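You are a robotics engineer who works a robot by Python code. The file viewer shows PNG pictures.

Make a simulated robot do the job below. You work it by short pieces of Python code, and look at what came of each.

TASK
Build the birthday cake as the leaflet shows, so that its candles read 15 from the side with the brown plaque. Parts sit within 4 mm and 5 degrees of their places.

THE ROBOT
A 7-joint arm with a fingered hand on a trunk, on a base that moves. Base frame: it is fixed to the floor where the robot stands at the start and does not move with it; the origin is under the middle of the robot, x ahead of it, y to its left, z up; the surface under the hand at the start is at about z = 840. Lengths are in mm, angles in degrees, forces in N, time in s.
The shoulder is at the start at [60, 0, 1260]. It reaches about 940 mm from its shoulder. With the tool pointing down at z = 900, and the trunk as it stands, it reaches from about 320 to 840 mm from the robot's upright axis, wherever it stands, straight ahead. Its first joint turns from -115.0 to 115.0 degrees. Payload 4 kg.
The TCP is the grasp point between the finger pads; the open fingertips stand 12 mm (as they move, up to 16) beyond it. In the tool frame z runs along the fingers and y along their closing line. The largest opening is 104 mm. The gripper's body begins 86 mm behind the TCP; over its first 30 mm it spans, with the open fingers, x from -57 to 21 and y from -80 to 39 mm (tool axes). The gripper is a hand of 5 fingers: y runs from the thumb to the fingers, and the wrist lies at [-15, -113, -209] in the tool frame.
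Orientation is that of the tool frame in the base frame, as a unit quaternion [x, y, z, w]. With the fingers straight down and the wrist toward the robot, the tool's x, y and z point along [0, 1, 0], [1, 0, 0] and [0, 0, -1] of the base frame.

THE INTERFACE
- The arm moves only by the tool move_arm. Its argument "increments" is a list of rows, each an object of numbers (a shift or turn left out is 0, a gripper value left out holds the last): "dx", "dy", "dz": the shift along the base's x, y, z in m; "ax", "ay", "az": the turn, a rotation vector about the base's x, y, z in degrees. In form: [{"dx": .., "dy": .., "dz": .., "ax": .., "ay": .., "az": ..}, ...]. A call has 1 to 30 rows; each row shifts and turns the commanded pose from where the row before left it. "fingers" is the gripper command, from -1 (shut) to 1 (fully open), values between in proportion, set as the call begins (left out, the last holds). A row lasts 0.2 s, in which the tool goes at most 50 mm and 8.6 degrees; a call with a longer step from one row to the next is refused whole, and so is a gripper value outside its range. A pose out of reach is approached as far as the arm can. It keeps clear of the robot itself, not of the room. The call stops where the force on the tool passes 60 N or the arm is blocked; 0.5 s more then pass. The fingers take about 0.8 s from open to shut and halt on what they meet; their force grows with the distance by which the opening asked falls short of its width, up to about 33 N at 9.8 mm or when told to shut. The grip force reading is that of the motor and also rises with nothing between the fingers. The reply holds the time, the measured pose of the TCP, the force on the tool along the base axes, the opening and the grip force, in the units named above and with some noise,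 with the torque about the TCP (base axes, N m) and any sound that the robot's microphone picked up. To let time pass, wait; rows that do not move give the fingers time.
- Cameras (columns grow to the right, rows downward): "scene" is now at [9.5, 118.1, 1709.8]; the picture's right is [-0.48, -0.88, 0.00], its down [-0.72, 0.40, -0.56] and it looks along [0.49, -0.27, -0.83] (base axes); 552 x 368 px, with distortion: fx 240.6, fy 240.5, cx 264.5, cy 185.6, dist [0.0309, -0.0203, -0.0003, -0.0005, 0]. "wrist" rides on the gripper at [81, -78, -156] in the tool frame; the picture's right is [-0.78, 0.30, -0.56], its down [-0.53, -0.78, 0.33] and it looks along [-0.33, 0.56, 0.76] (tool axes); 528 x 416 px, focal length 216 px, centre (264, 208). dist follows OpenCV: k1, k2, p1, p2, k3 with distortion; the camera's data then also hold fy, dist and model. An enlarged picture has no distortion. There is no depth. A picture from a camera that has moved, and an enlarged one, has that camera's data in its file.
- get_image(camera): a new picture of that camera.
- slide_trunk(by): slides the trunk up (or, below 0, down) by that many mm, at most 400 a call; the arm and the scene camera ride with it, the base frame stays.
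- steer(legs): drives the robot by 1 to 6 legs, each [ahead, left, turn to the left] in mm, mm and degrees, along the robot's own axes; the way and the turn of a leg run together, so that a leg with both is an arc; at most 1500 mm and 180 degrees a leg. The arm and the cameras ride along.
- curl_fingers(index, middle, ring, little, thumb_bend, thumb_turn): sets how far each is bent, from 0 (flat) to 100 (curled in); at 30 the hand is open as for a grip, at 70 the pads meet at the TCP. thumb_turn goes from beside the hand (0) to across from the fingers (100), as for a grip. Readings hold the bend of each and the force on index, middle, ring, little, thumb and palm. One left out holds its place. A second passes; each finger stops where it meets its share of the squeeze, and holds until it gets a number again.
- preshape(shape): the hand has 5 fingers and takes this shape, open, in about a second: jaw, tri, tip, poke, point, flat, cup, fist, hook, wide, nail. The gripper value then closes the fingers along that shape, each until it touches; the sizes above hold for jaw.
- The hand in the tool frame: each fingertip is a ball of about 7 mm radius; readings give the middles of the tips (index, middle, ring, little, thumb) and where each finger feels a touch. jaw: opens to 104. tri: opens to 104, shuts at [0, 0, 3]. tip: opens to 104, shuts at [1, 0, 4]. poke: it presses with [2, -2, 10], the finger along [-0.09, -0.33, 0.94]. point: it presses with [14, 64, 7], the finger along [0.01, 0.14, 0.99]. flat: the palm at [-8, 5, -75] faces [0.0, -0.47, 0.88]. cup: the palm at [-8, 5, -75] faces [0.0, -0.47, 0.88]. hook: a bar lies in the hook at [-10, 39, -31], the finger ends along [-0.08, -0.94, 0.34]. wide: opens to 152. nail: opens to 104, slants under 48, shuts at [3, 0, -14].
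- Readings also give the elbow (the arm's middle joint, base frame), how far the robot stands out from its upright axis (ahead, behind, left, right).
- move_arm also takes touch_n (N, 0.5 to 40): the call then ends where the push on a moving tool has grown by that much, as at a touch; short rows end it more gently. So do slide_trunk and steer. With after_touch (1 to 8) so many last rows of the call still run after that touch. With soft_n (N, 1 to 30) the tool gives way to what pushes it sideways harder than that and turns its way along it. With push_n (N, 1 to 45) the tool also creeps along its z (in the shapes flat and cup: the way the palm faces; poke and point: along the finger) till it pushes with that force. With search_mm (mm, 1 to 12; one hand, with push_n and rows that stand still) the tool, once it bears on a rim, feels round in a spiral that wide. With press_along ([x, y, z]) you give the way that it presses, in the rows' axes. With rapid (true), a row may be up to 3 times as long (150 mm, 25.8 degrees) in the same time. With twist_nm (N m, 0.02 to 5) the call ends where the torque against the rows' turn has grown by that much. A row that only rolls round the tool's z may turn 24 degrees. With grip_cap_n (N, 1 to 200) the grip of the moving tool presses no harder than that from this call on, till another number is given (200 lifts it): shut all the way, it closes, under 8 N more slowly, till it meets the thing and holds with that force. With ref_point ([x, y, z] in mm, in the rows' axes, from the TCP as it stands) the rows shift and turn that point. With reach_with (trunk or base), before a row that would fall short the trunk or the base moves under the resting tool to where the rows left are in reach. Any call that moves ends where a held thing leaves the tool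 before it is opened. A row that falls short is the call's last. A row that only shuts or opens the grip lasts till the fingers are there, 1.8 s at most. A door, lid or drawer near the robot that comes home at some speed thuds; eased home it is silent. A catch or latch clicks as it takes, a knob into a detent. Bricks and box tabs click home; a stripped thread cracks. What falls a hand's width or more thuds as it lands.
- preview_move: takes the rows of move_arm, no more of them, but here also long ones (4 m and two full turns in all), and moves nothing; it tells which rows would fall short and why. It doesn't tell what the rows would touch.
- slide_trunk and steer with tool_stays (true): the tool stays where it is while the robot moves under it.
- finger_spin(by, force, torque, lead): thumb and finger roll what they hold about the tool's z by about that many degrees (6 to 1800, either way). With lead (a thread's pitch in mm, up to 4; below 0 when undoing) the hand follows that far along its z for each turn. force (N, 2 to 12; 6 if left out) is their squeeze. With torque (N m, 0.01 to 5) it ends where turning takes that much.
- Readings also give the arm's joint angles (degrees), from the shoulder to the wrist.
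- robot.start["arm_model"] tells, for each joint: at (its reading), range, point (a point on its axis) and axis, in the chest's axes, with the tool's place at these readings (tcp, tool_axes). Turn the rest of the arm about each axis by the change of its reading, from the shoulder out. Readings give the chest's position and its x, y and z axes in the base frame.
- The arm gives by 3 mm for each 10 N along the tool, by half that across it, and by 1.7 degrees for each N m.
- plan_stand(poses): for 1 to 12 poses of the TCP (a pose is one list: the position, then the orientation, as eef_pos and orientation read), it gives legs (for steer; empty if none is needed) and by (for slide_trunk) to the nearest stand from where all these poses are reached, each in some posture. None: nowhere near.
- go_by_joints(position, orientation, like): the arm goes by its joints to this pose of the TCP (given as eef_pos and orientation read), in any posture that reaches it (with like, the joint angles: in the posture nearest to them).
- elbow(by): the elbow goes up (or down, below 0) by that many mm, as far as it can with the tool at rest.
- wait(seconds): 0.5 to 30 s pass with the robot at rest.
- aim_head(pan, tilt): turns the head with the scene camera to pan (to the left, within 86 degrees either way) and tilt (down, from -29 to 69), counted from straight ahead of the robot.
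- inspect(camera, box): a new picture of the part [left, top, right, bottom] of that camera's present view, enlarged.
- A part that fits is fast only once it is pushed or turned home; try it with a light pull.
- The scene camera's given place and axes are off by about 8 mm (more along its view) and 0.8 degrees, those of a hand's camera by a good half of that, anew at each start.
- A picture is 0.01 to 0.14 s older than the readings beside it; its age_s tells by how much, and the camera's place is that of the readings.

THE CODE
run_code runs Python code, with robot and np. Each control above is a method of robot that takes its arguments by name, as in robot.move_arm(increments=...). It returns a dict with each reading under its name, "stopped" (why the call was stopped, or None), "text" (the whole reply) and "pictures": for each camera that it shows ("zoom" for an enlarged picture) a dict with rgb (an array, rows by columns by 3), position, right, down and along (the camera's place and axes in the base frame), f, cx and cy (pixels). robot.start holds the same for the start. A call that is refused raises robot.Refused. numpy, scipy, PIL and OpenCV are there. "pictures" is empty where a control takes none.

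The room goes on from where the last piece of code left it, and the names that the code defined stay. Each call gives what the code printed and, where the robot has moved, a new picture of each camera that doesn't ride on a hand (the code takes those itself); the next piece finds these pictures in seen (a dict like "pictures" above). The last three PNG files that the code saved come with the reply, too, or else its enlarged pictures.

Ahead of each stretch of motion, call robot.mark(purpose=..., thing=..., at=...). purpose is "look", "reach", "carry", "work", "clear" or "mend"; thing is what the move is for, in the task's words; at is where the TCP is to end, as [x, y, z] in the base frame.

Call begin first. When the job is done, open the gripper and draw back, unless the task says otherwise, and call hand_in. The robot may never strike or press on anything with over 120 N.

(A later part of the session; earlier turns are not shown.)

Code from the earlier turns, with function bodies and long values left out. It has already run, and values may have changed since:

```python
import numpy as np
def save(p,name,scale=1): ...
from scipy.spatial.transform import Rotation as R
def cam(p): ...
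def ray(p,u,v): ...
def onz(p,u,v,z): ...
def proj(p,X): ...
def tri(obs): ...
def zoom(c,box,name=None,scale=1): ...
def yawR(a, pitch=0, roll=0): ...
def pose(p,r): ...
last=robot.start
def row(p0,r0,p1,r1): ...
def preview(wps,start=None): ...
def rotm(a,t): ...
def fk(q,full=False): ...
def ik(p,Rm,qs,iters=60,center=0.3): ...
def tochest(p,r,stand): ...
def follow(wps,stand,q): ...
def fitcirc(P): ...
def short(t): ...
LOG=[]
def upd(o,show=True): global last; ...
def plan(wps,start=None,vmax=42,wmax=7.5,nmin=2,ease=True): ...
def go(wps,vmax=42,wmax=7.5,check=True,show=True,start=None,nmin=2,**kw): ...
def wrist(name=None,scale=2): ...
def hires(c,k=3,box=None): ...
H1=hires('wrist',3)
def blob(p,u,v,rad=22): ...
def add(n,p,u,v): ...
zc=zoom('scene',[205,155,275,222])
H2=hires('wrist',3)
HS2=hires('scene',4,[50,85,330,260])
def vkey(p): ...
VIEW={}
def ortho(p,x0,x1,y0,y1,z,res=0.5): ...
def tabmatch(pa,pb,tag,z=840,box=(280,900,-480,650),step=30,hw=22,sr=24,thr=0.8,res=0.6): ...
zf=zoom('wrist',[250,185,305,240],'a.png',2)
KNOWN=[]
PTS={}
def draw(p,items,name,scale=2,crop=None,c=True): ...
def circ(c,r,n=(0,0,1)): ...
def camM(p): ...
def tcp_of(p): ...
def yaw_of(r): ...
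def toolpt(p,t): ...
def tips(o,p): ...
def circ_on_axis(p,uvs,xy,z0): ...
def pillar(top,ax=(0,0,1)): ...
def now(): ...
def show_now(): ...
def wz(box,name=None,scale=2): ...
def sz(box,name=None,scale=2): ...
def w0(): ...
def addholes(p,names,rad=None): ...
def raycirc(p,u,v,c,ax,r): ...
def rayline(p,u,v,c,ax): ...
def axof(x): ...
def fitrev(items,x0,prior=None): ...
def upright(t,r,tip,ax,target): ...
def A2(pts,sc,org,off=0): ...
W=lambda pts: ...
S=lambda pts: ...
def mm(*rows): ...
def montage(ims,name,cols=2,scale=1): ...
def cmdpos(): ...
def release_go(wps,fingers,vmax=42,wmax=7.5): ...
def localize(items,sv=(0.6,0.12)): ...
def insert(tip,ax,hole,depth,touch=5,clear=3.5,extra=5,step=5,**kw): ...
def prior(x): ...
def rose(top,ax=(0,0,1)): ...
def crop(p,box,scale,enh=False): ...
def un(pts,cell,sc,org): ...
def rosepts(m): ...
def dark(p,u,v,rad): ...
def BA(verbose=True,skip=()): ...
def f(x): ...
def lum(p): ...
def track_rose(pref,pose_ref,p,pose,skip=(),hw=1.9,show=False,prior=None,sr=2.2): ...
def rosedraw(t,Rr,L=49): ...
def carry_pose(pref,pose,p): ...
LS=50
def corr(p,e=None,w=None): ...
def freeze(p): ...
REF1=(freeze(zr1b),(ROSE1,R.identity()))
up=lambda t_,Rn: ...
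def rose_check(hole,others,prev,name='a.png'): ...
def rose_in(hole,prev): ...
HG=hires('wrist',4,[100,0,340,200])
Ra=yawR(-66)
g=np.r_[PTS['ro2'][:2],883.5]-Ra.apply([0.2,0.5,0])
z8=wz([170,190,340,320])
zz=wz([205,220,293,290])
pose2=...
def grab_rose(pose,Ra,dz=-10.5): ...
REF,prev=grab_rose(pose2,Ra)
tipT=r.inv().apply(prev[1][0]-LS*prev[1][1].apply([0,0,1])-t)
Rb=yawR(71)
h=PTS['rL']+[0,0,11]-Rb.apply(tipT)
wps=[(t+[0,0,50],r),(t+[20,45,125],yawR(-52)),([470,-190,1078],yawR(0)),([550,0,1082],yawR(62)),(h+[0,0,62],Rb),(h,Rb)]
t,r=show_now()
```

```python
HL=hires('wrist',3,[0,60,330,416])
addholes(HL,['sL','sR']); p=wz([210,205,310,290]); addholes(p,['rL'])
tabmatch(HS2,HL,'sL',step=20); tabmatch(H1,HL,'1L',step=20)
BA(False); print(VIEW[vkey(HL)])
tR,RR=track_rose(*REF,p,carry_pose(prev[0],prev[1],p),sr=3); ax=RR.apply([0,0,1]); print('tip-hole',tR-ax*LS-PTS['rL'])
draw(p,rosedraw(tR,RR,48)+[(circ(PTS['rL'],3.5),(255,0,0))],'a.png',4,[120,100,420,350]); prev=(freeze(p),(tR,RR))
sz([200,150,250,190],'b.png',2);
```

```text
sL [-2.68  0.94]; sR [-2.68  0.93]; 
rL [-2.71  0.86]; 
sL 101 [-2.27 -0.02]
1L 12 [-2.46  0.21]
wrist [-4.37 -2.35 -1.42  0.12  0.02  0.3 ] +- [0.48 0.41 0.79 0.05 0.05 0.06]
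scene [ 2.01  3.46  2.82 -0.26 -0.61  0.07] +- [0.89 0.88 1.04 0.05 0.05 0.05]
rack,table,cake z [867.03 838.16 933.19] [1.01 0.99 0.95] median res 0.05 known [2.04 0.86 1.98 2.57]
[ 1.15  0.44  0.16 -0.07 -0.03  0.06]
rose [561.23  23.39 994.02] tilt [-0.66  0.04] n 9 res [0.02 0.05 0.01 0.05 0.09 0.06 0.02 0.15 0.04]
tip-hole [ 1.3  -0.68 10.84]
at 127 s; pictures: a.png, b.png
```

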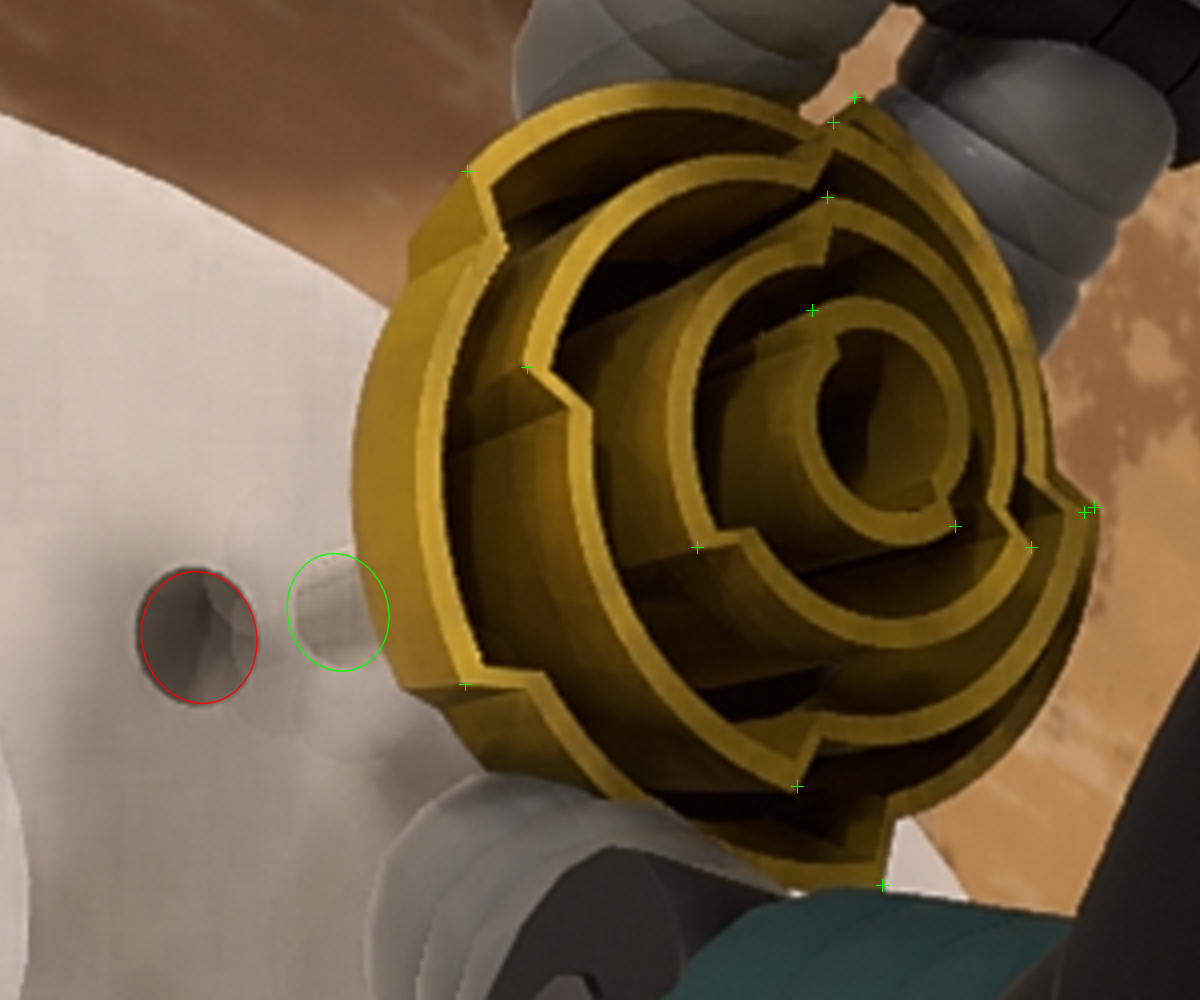

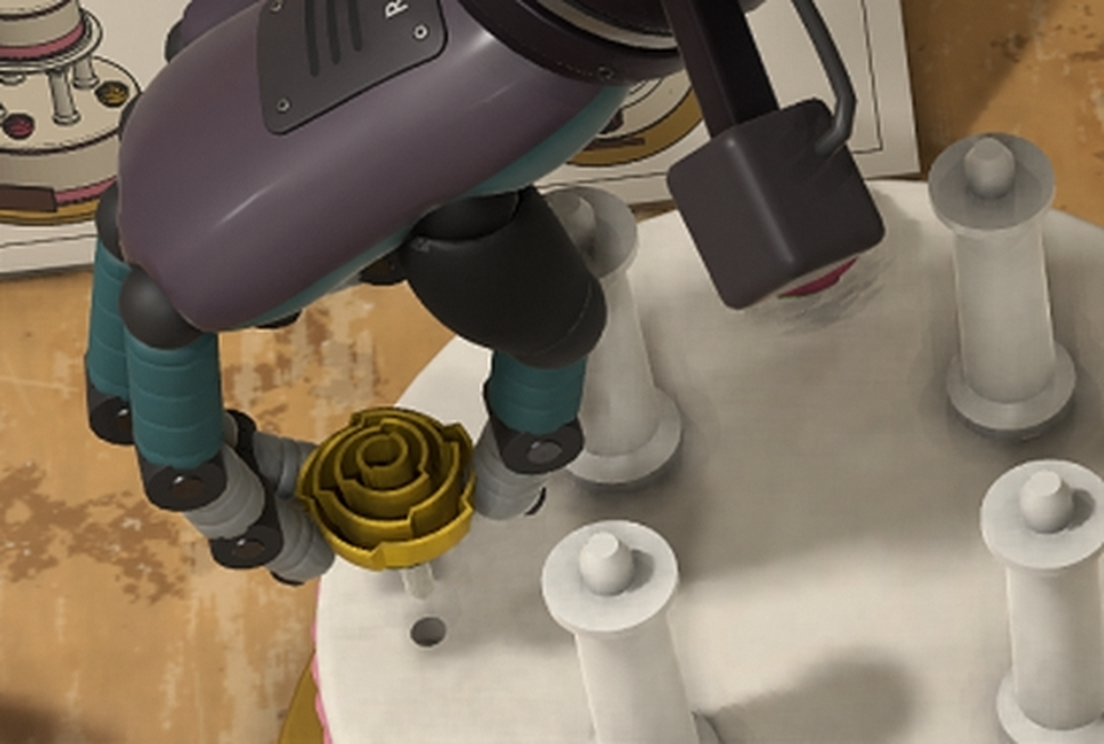

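```python
MT=np.array([81.0,-78.0,-155.7])
KNOWN.clear(); X=toolpt(H1,LOG[1]['fingertips'][4])
KNOWN.append((cam(zc),274.5,115,X,1.2))
KNOWN.append((cam(H1),(1200-840)/6+670,535/6+880,X,0.8))
KNOWN.append((cam(zf),393/2,460/2,toolpt(H2,LOG[2]['fingertips'][0]),0.5))
KNOWN.append((cam(zf),595/2,586/2,toolpt(H2,LOG[2]['fingertips'][1]),0.5))
BA(False)
tR,RR=track_rose(*REF,p,carry_pose(prev[0],prev[1],p),sr=3); ax=RR.apply([0,0,1]); print('tip-hole',tR-ax*LS-PTS['rL']); prev=(freeze(p),(tR,RR))
t,r=now(); tn,rn=upright(t,r,tR-ax*LS,ax,PTS['rL']+[0,0,3])
go([(tn,rn)],vmax=5,wmax=1); show_now()
prev=rose_check('rL',['sL','sR'],prev)
s=sz([205,155,240,185]); draw(s,rosedraw(*prev[1],50)+[(circ(PTS['rL'],3.5),(255,0,0))],'b.png',2);
```

```text
wrist [-3.87 -2.43 -1.85  0.12  0.02  0.3 ] +- [0.39 0.36 0.71 0.05 0.05 0.06]
scene [ 2.44  3.15  2.38 -0.26 -0.62  0.07] +- [0.9  0.86 0.96 0.05 0.05 0.05]
rack,table,cake z [867.68 838.8  933.8 ] [0.9  0.87 0.84] median res 0.05 known [1.04 0.56 0.81 1.47]
rose [561.1   23.19 994.63] tilt [-0.66  0.03] n 9 res [0.02 0.05 0.01 0.05 0.09 0.06 0.02 0.15 0.04]
tip-hole [ 1.32 -0.67 10.84]
t 128.1 stop None pos [559.7, 24.4, 975.8] yaw 70.9 z-axis [-0.01  0.01 -1.  ] F [-0.5, -0.5, -0.8] T [0.02, -0.01, 0.01] w 26.5 gf 9.0 ff [4.9, 3.9, 0.0, 0.1, 8.5, 0.0] q [ 48.  72.  57.  91. -29.  36. -68.]
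    touch [[6.2, 14.9, 3.6], [-6.6, 14.0, 2.8], None, None, [0.4, -16.6, 2.2]]
now [559.65  23.52 974.82] yaw 70.83 tilt [-0.47  0.42]
view [-0.55 -0.46  0.15  0.01 -0.05 -0.05] before [1.12 0.99] after [0.07 0.07]
rose [558.84  24.61 986.74] tilt [-0.33 -0.2 ] n 9 res [0.03 0.02 0.01 0.05 0.04 0.04 0.02 0.17 0.04]
tip-hole [-1.23  0.95  2.95]
at 128 s; pictures: scene, a.png, b.png
```

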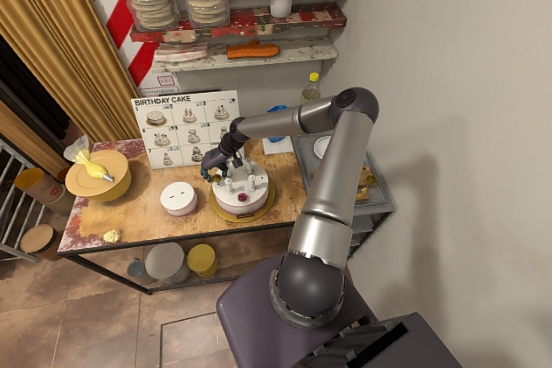

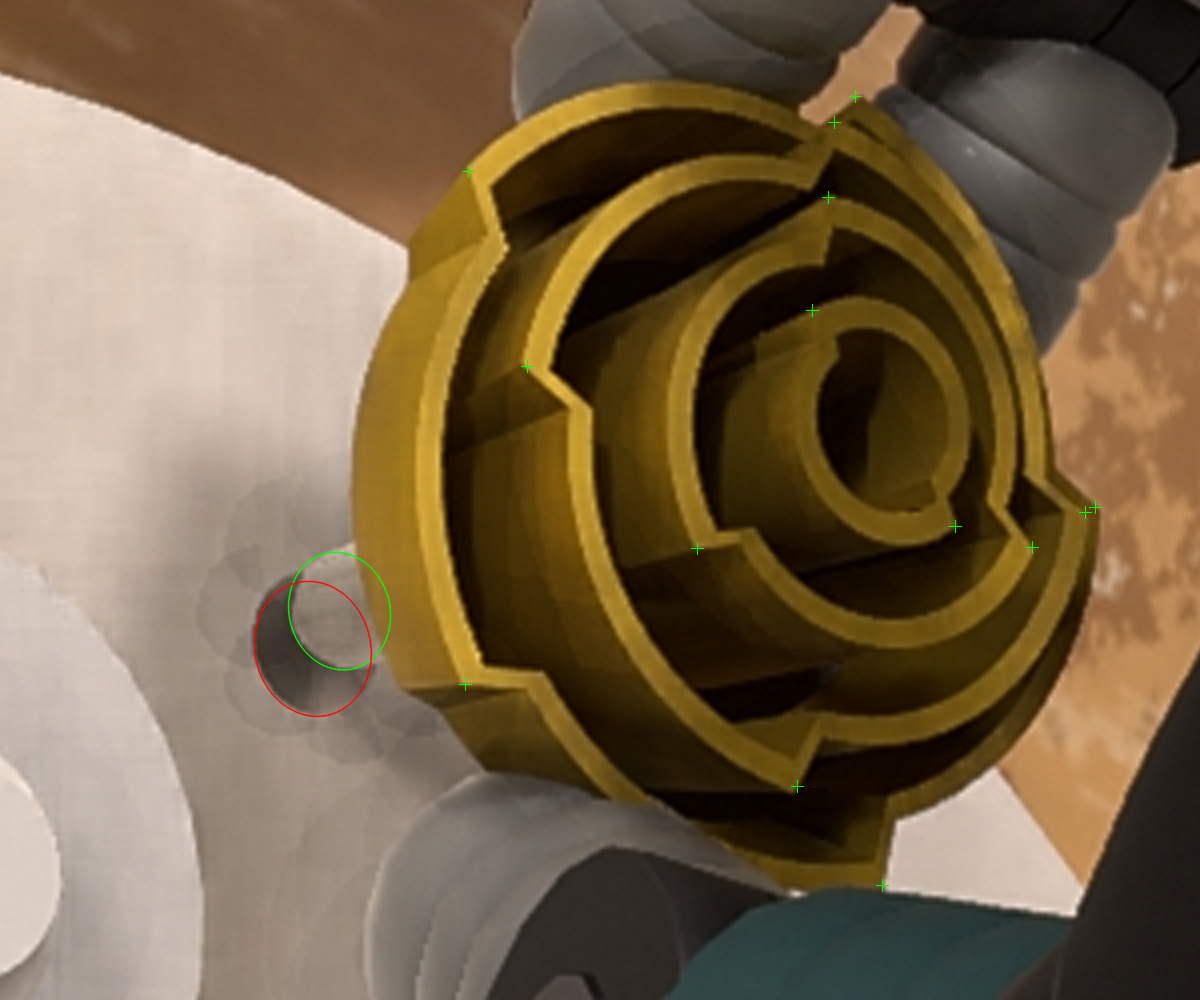

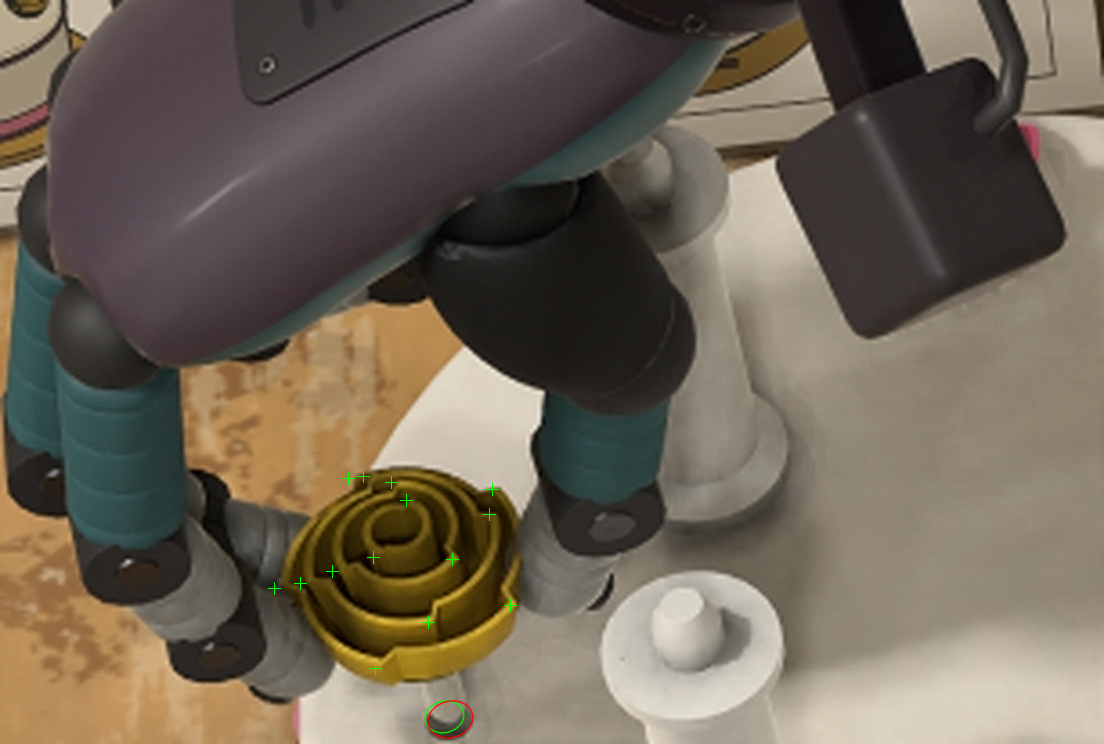

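```python
s2=sz([160,170,275,215]); localize([(s2,'sL'),(s2,'sR'),(s2,'rR')],sv=(0.6,0.04))
ts,Rs=track_rose(*REF,s,prev[1],sr=3,hw=2.6,prior=lambda t_,Rn:list((Rn*prev[1][1].inv()).as_rotvec()/0.005)+[(t_[2]-prev[1][0][2])/1.0])
o1=prev[0]['position'];o2=corr(s)['position']
print(tri([(prev[0],*proj(prev[0],prev[1][0]-[0,0,5])[0]),(corr(s),*proj(corr(s),ts-[0,0,5])[0])]),prev[1][0]-[0,0,5],PTS['rL'])
draw(s,rosedraw(ts,Rs,50)+[(circ(PTS['rL'],3.5),(255,0,0))],'b.png',6,[130,220,280,372]);
```

```text
view [ 0.05  0.02 -0.12 -0.    0.   -0.01] before [0.13 0.11 0.08] after [0.02 0.01 0.02]
rose [561.93  23.2  982.28] tilt [-0.2  -0.35] n 7 res [0.03 0.05 0.24 0.03 0.02 0.07 0.25]
(array([557.35,  23.98, 983.57]), [0.15, 0.15]) [558.84  24.61 981.74] [560.35  23.83 933.79]
at 128 s; pictures: b.png
```

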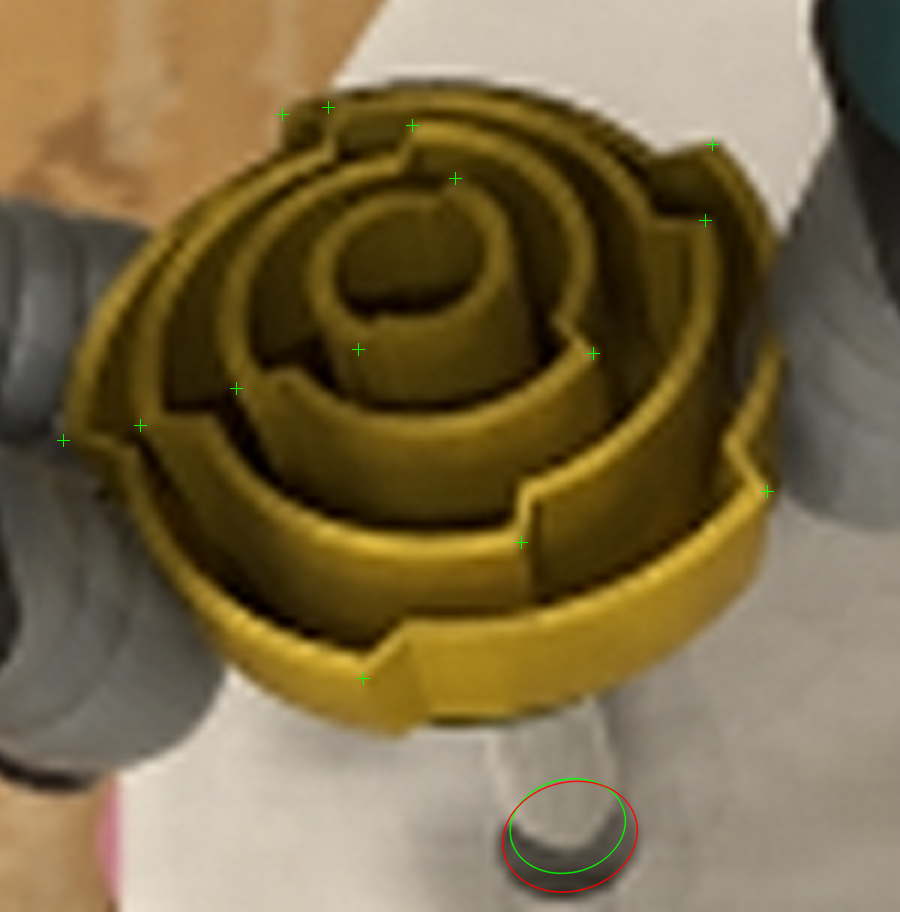

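```python
prev=(prev[0],(prev[1][0]+[0.1,-0.4,0],prev[1][1]))
rose_in('rL',prev)
sz([200,150,250,190],'b.png',2);
```

```text
t 131.0 stop stopped in row 11: the force on the tool changed by as much as was asked; the commanded pose now lies on the row's line, as far along as the tool got pos [561.6, 24.0, 947.7] yaw 70.9 z-axis [-0.01  0.01 -1.  ] F [0.6, -0.5, 1.9] T [0.02, 0.02, 0.01] w 19.0 gf 1.0 ff [0.5, 0.5, 0.0, 0.0, 0.8, 0.0] q [ 47.  76.  56.  89. -30.  34. -69.]
    touch [[4.5, 18.0, 12.5], [-11.5, 14.6, 10.4], None, None, [3.7, -17.5, 11.0]]
now [560.95  23.27 945.9 ] yaw 70.84 tilt [-0.54  0.54]
rose [569.41  26.96 945.65] tilt [-0.71 -1.77] n 3 res [0. 0. 0.]
top over hole [ 9.06  3.13 11.86]
at 131 s; pictures: scene, a.png, b.png
```

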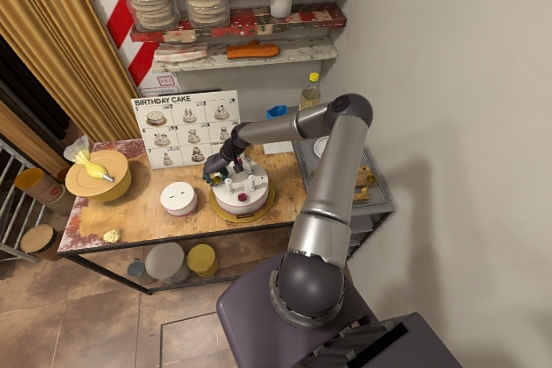

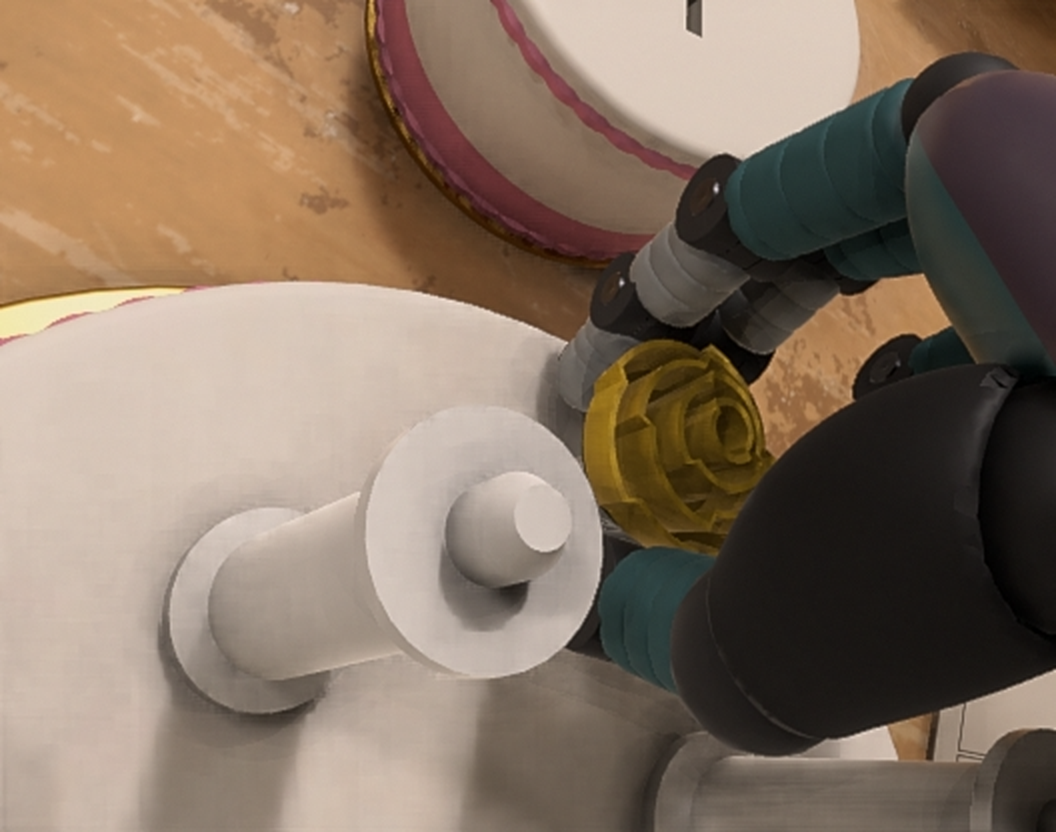

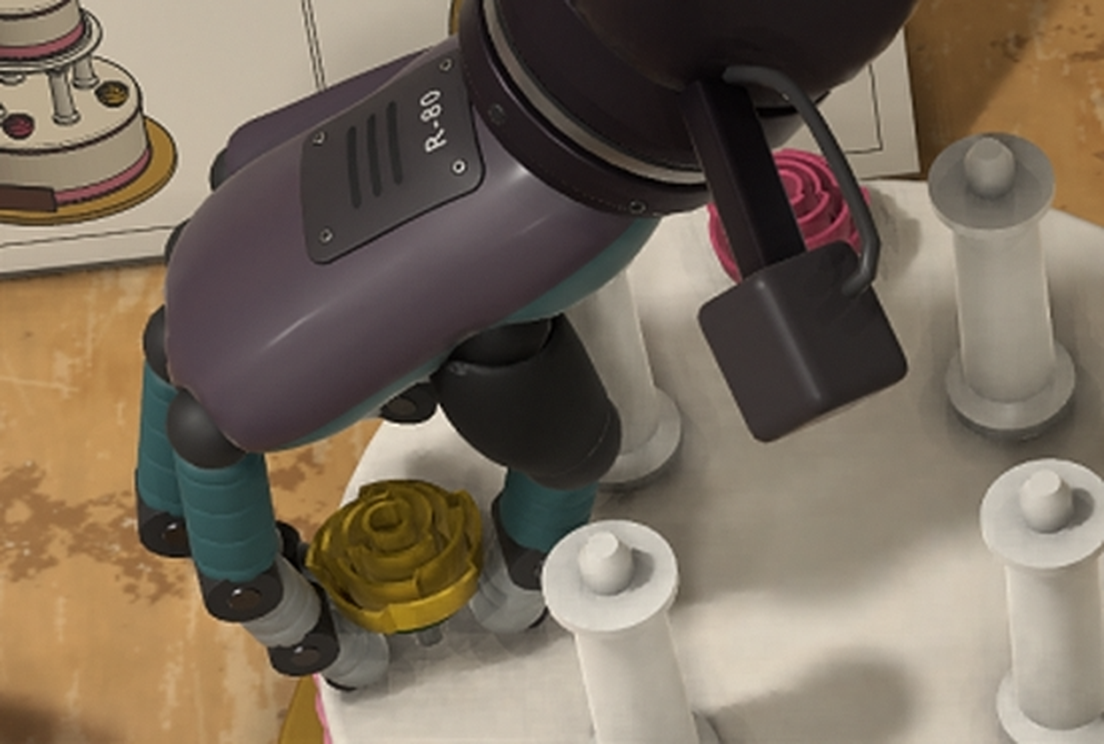

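```python
print(last['text'])
s=sz([205,160,240,190]); p=wz([240,195,330,270])
save(s,'a.png',2.5); save(p,'b.png',2)
```

```text
time: 131.0
eef_pos: [561.6, 24.0, 947.7]
orientation: [0.166, 0.986, 0.003, -0.006]
ft_force: [0.6, -0.5, 1.9]
ft_torque: [0.02, 0.02, 0.01]
gripper_width: 19.0
gripper_force: 1.0
shape: tri
bend: [63.0, 63.0, 97.0, 98.0, 63.0, 100.0]
finger forces: [0.5, 0.5, 0.0, 0.0, 0.8, 0.0]
fingertips: [[8.6, 15.9, 4.3], [-8.7, 17.1, 3.7], [-25.4, -6.8, -58.0], [-36.4, -8.6, -63.8], [0.2, -16.9, 2.7]]
touch: [[4.5, 18.0, 12.5], [-11.5, 14.6, 10.4], -, -, [3.7, -17.5, 11.0]]
joint angles: [47.1, 75.8, 55.6, 89.3, -29.6, 34.1, -69.4]
elbow: [290.8, -249.7, 1345.0]
joints allow a turn about the tool's z of: [100.0, -140.0]
trunk travel left (down, up): [-841.0, 149.0]
robot x, y, heading: [2.6, 4.0, 0.0]
stands out: [628.0, 276.0, 276.0, 332.0]
chest position: [1.4, 0.8, 1260.6]
chest axes: [[1.0, 0.0, -0.0016], [0.0, 1.0, 0.0002], [0.0016, -0.0002, 1.0]]
head pan, tilt: [-29.0, 55.8]
stopped in row 11: the force on the tool changed by as much as was asked; the commanded pose now lies on the row's line, as far along as the tool got
at 131 s; pictures: a.png, b.png
```

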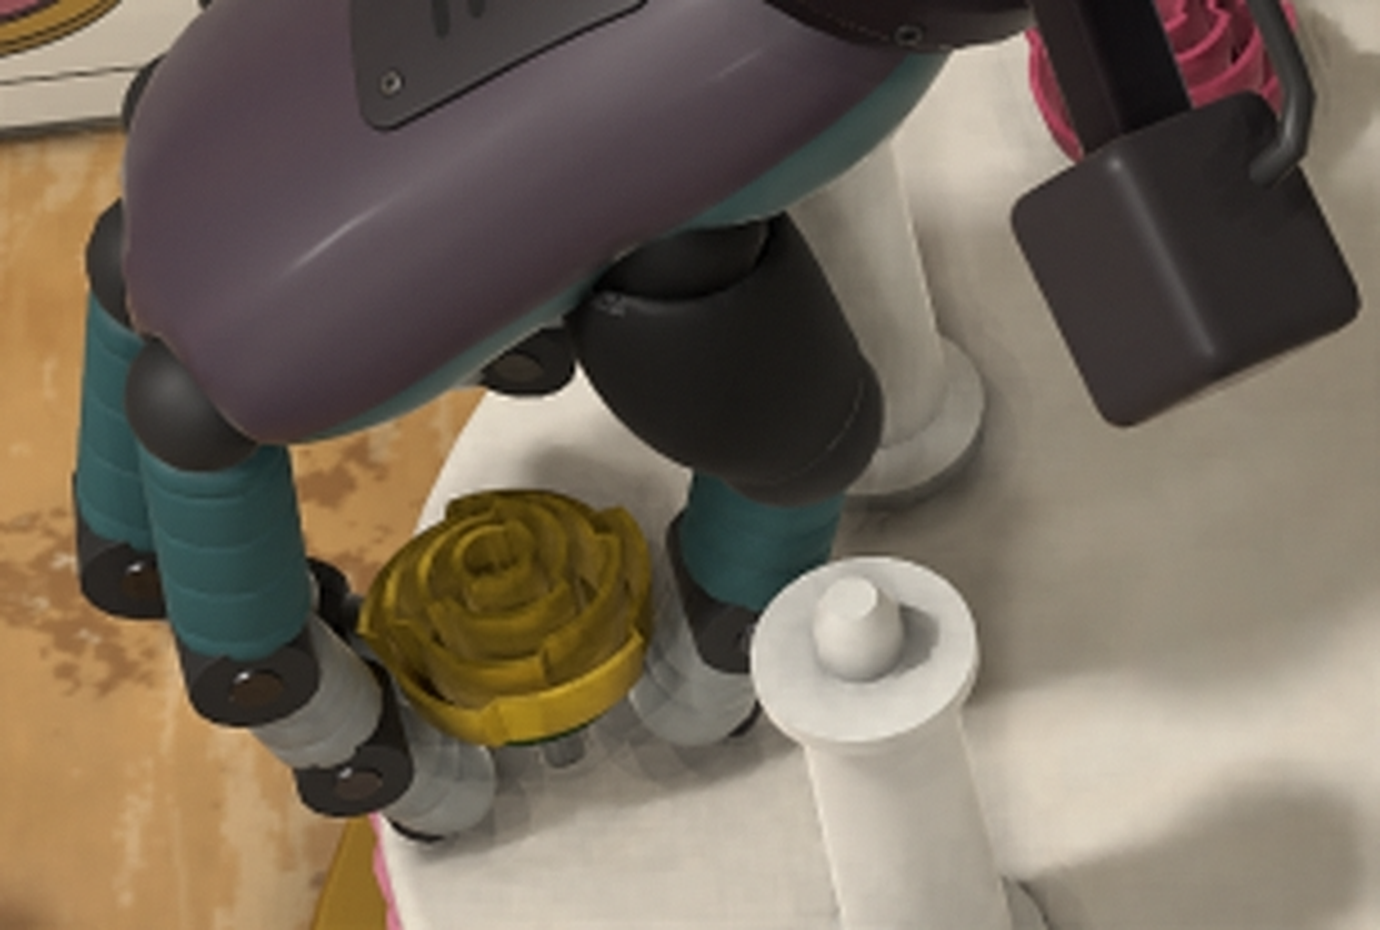

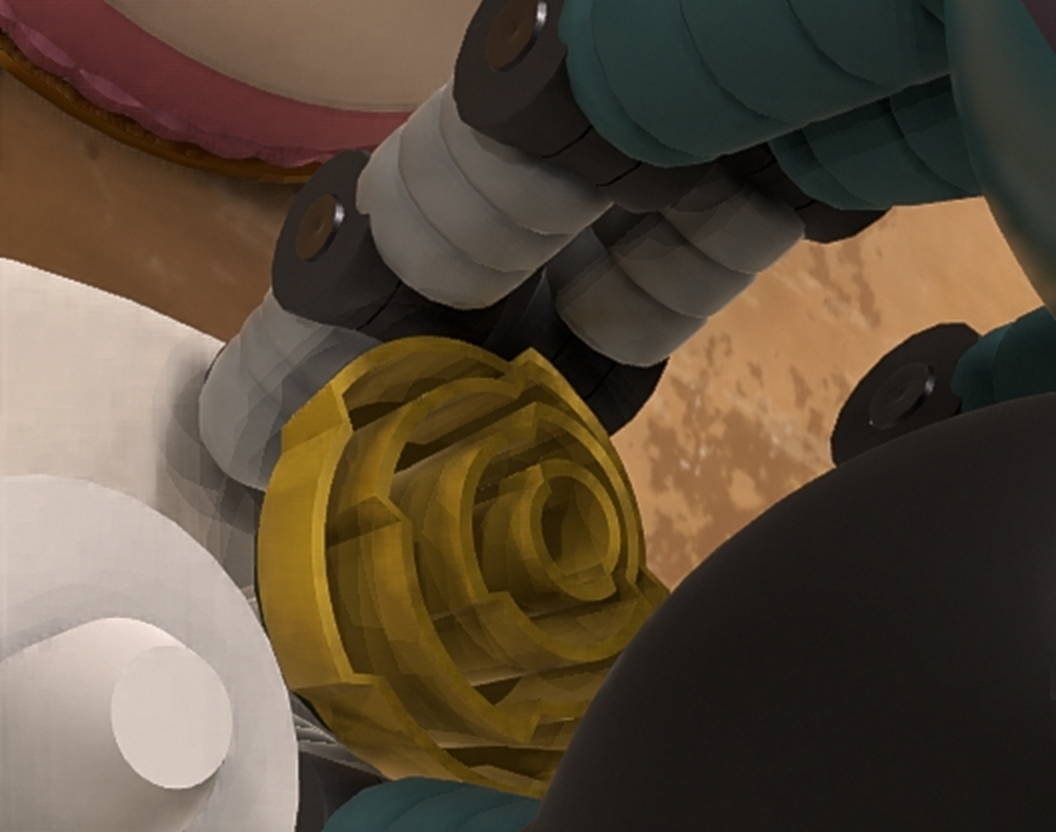

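```python
X,e=tri([(corr(p),568/2,532/2),(corr(s),490/2.5,555/2.5)]); print(X-PTS['rL'],e)
t,r=now()
robot.mark(purpose='mend',thing='yellow rose',at=[float(x) for x in t+[0,0,4]])
upd(robot.move_arm(increments=mm((0,0,2),(0,0,2),(0,0,0),(0,0,0)),fingers=0.02)); show_now()
s=sz([205,160,240,190]); p=wz([225,195,315,270])
draw(s,[(circ(PTS['rL']+[0,0,24],5),),(circ(PTS['rL']+[0,0,14.7],18),)],'a.png',2.5); draw(p,[(circ(PTS['rL']+[0,0,24],5),),(circ(PTS['rL']+[0,0,14.7],18),)],'b.png',2);
```

```text
[ 4.41  1.25 36.23] [0.21, 0.21]
t 132.0 stop None pos [560.7, 23.0, 949.8] yaw 70.9 z-axis [-0.01  0.01 -1.  ] F [0.1, 0.1, 0.1] T [0.01, -0.01, 0.02] w 51.7 gf 0.1 ff [0.1, 0.0, 0.0, 0.0, 0.0, 0.1] q [ 47.  75.  56.  90. -29.  34. -69.]
now [559.69  21.72 950.71] yaw 70.93 tilt [-0.53  0.54]
at 132 s; pictures: scene, a.png, b.png
```

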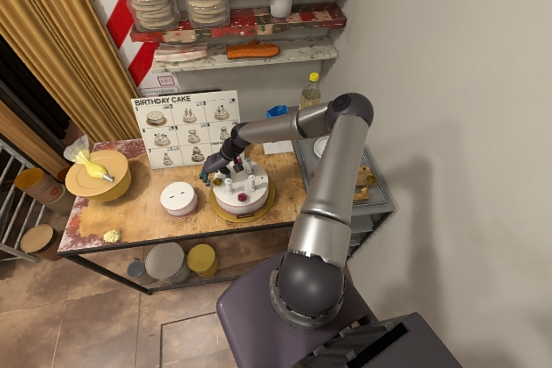

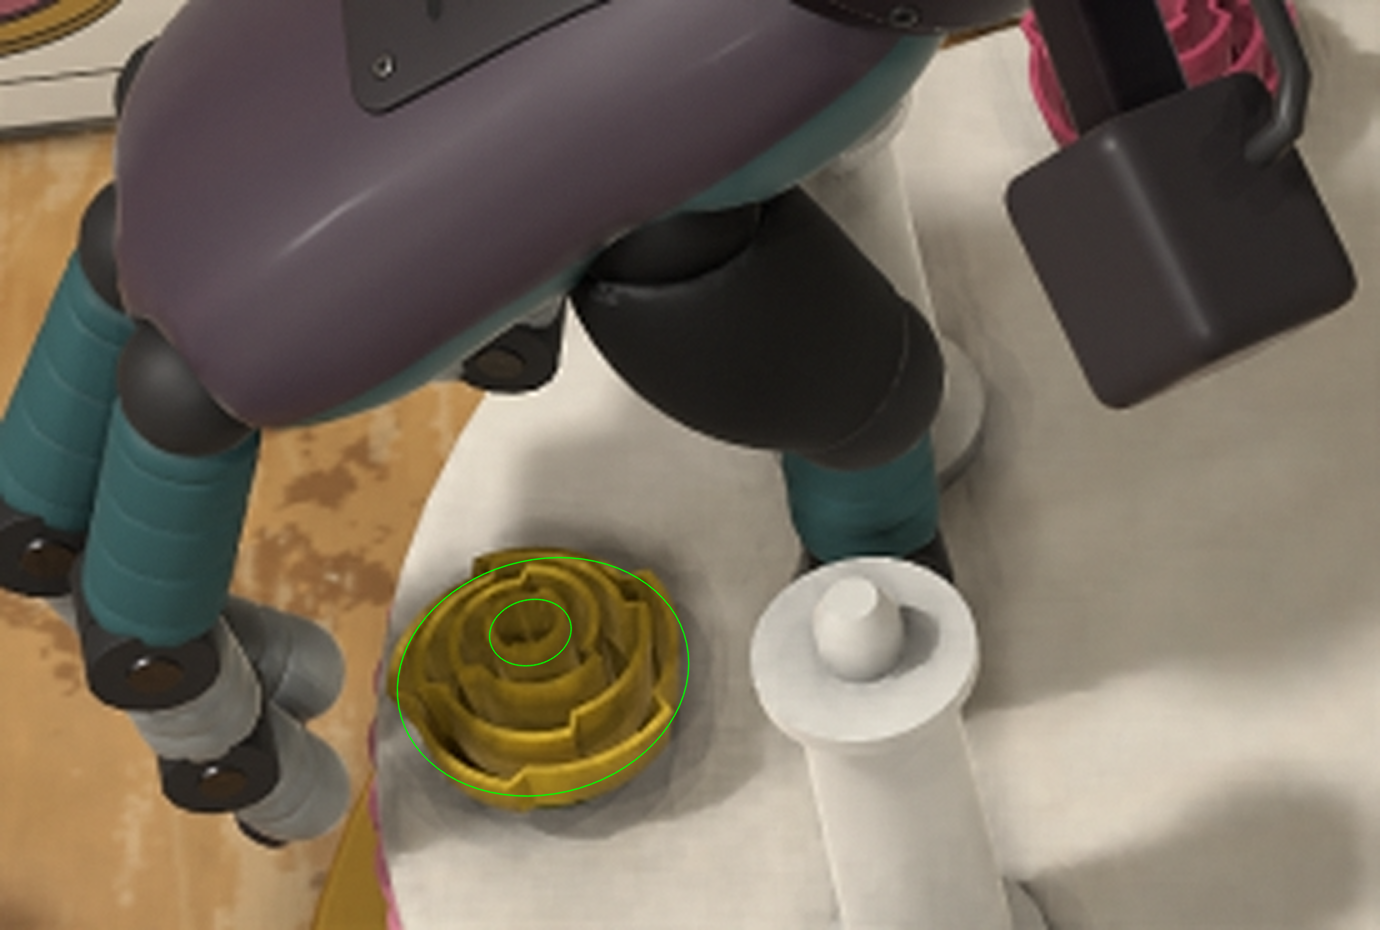

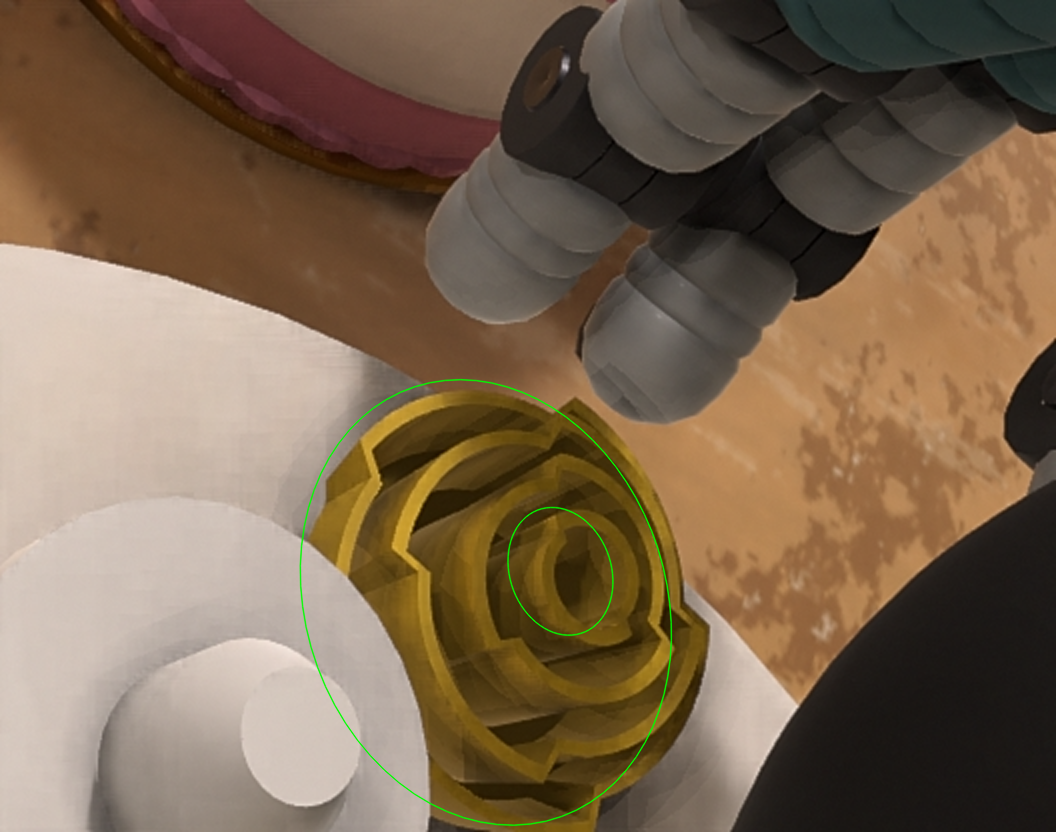

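```python
zl=wz([180,110,340,236]); localize([(zl,'sL'),(zl,'sR')],sv=(1.2,0.12))
s2=sz([160,170,275,215]); localize([(s2,'sL'),(s2,'sR'),(s2,'rR')],sv=(0.6,0.04))
X,e=tri([(corr(p),587/2,578/2),(corr(s),524/2.5,621/2.5)]); print(X-PTS['rL'],e)
tR,RR=track_rose(*REF,p,(X,prev[1][1]),sr=2); print(tR-PTS['rL'])
draw(s,rosedraw(tR,RR),'a.png',4,[120,190,320,350]); draw(p,rosedraw(tR,RR),'b.png',2);
```

```text
view [-0.71 -0.43  0.28  0.   -0.04 -0.02] before [1.08 1.07] after [0.04 0.04]
view [ 0.06  0.02 -0.12 -0.    0.   -0.01] before [0.12 0.11 0.09] after [0.02 0.01 0.02]
[ 1.4   0.07 24.41] [0.23, 0.23]
rose [561.67  23.94 958.52] tilt [ 0.02 -0.1 ] n 7 res [0.04 0.03 0.03 0.12 0.06 0.05 0.02]
[ 1.31  0.1  24.73]
at 132 s; pictures: a.png, b.png
```

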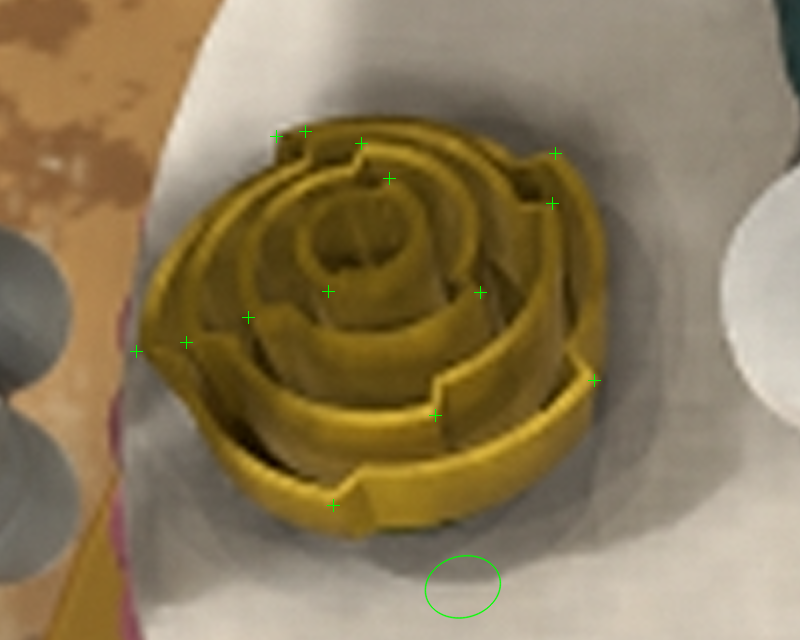

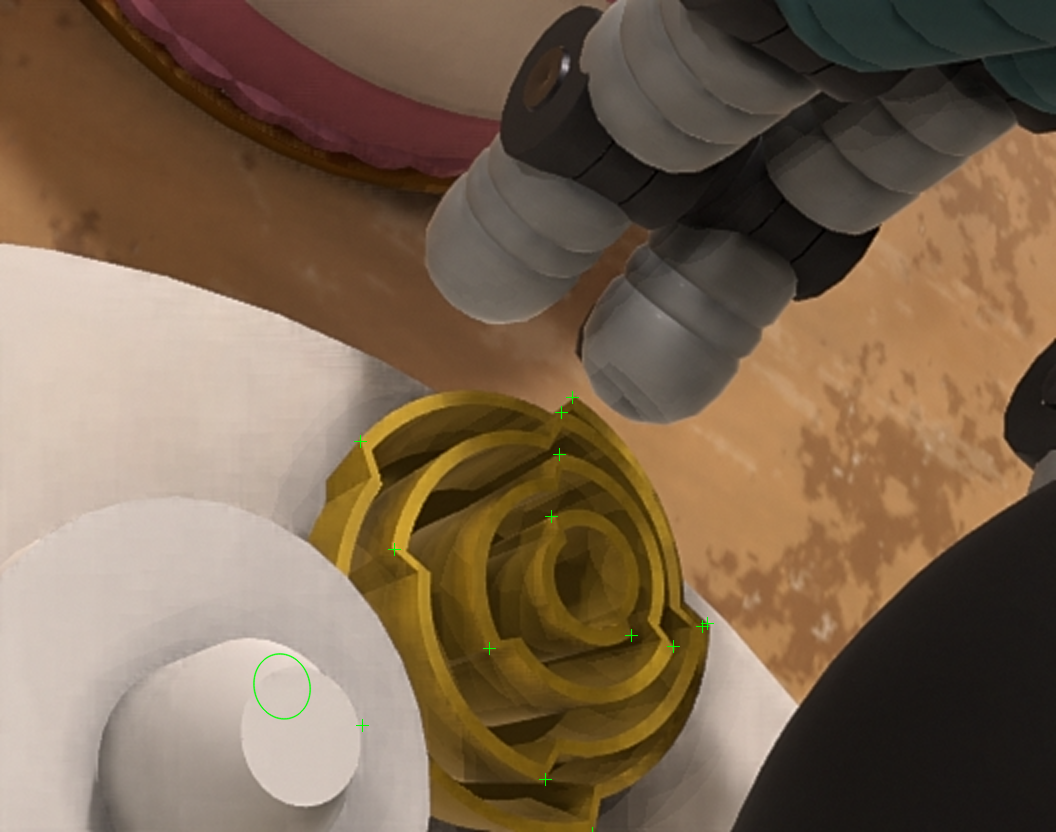

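```python
t,r=now()
Ra=yawR(-107); g=np.r_[PTS['ro4'][:2],883.5]-Ra.apply([0.2,0.5,0]); print(PTS['ro4'])
wps=[(t+[0,0,95],r),([530,-70,1075],yawR(35)),([430,-320,1060],yawR(-50)),(g+[8,22,95],yawR(-103)),(g+[0,0,26],Ra)]
print(short(preview(wps+[(g,Ra),(g+[0,0,90],Ra),([450,-280,1050],Ra),([505,-137,1060],yawR(-109)),([505,-137,948],yawR(-109))])),len(plan(wps,wmax=8.3,vmax=46)))
robot.mark(purpose='reach',thing='yellow rose',at=[float(x) for x in g])
go(wps,start=(cmdpos(),r),wmax=8.3,vmax=46,fingers=0.02); t,r=show_now(); print('cmd',cmdpos(),'aim',g, last['elbow'])
z8=wz([170,190,340,320]); s8=sz([205,140,275,200],'b.png')
zz=wz([205,220,293,290])
pose4=track_rose(*REF1,zz,(np.r_[PTS['ro4'][:2],893.8],R.identity()),sr=3,prior=lambda t_,Rn:list(Rn.apply([0,0,1])[:2]/0.01)+[(t_[2]-893.8)/0.7])
A=draw(z8,rosedraw(*pose4)+tips(last,z8),'a.png',2.5)
```

```text
[ 314.08 -551.62  892.94]
every row is in reach 27
t 137.9 stop None pos [312.5, -551.6, 910.0] yaw -107.1 z-axis [ 0.  0. -1.] F [-0.3, -0.2, -0.7] T [0.0, 0.01, -0.01] w 51.9 gf 0.0 ff [0.0, 0.0, 0.0, 0.1, 0.0, 0.0] q [ 29.  78. -48.  81.  44.  17.  30.]
now [ 311.   -554.01  909.99] yaw -107.10 tilt [-0.05  0.12]
cmd [ 313.47 -550.68  909.93] aim [ 314.03 -551.08  883.5 ] [360.0, -166.7, 1336.0]
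rose [ 312.29 -552.03  891.64] tilt [ 0.24 -0.55] n 11 res [0.1  0.01 0.32 0.02 0.1  0.04 0.01 0.02 0.03 0.05 0.03]
at 138 s; pictures: scene, b.png, a.png
```

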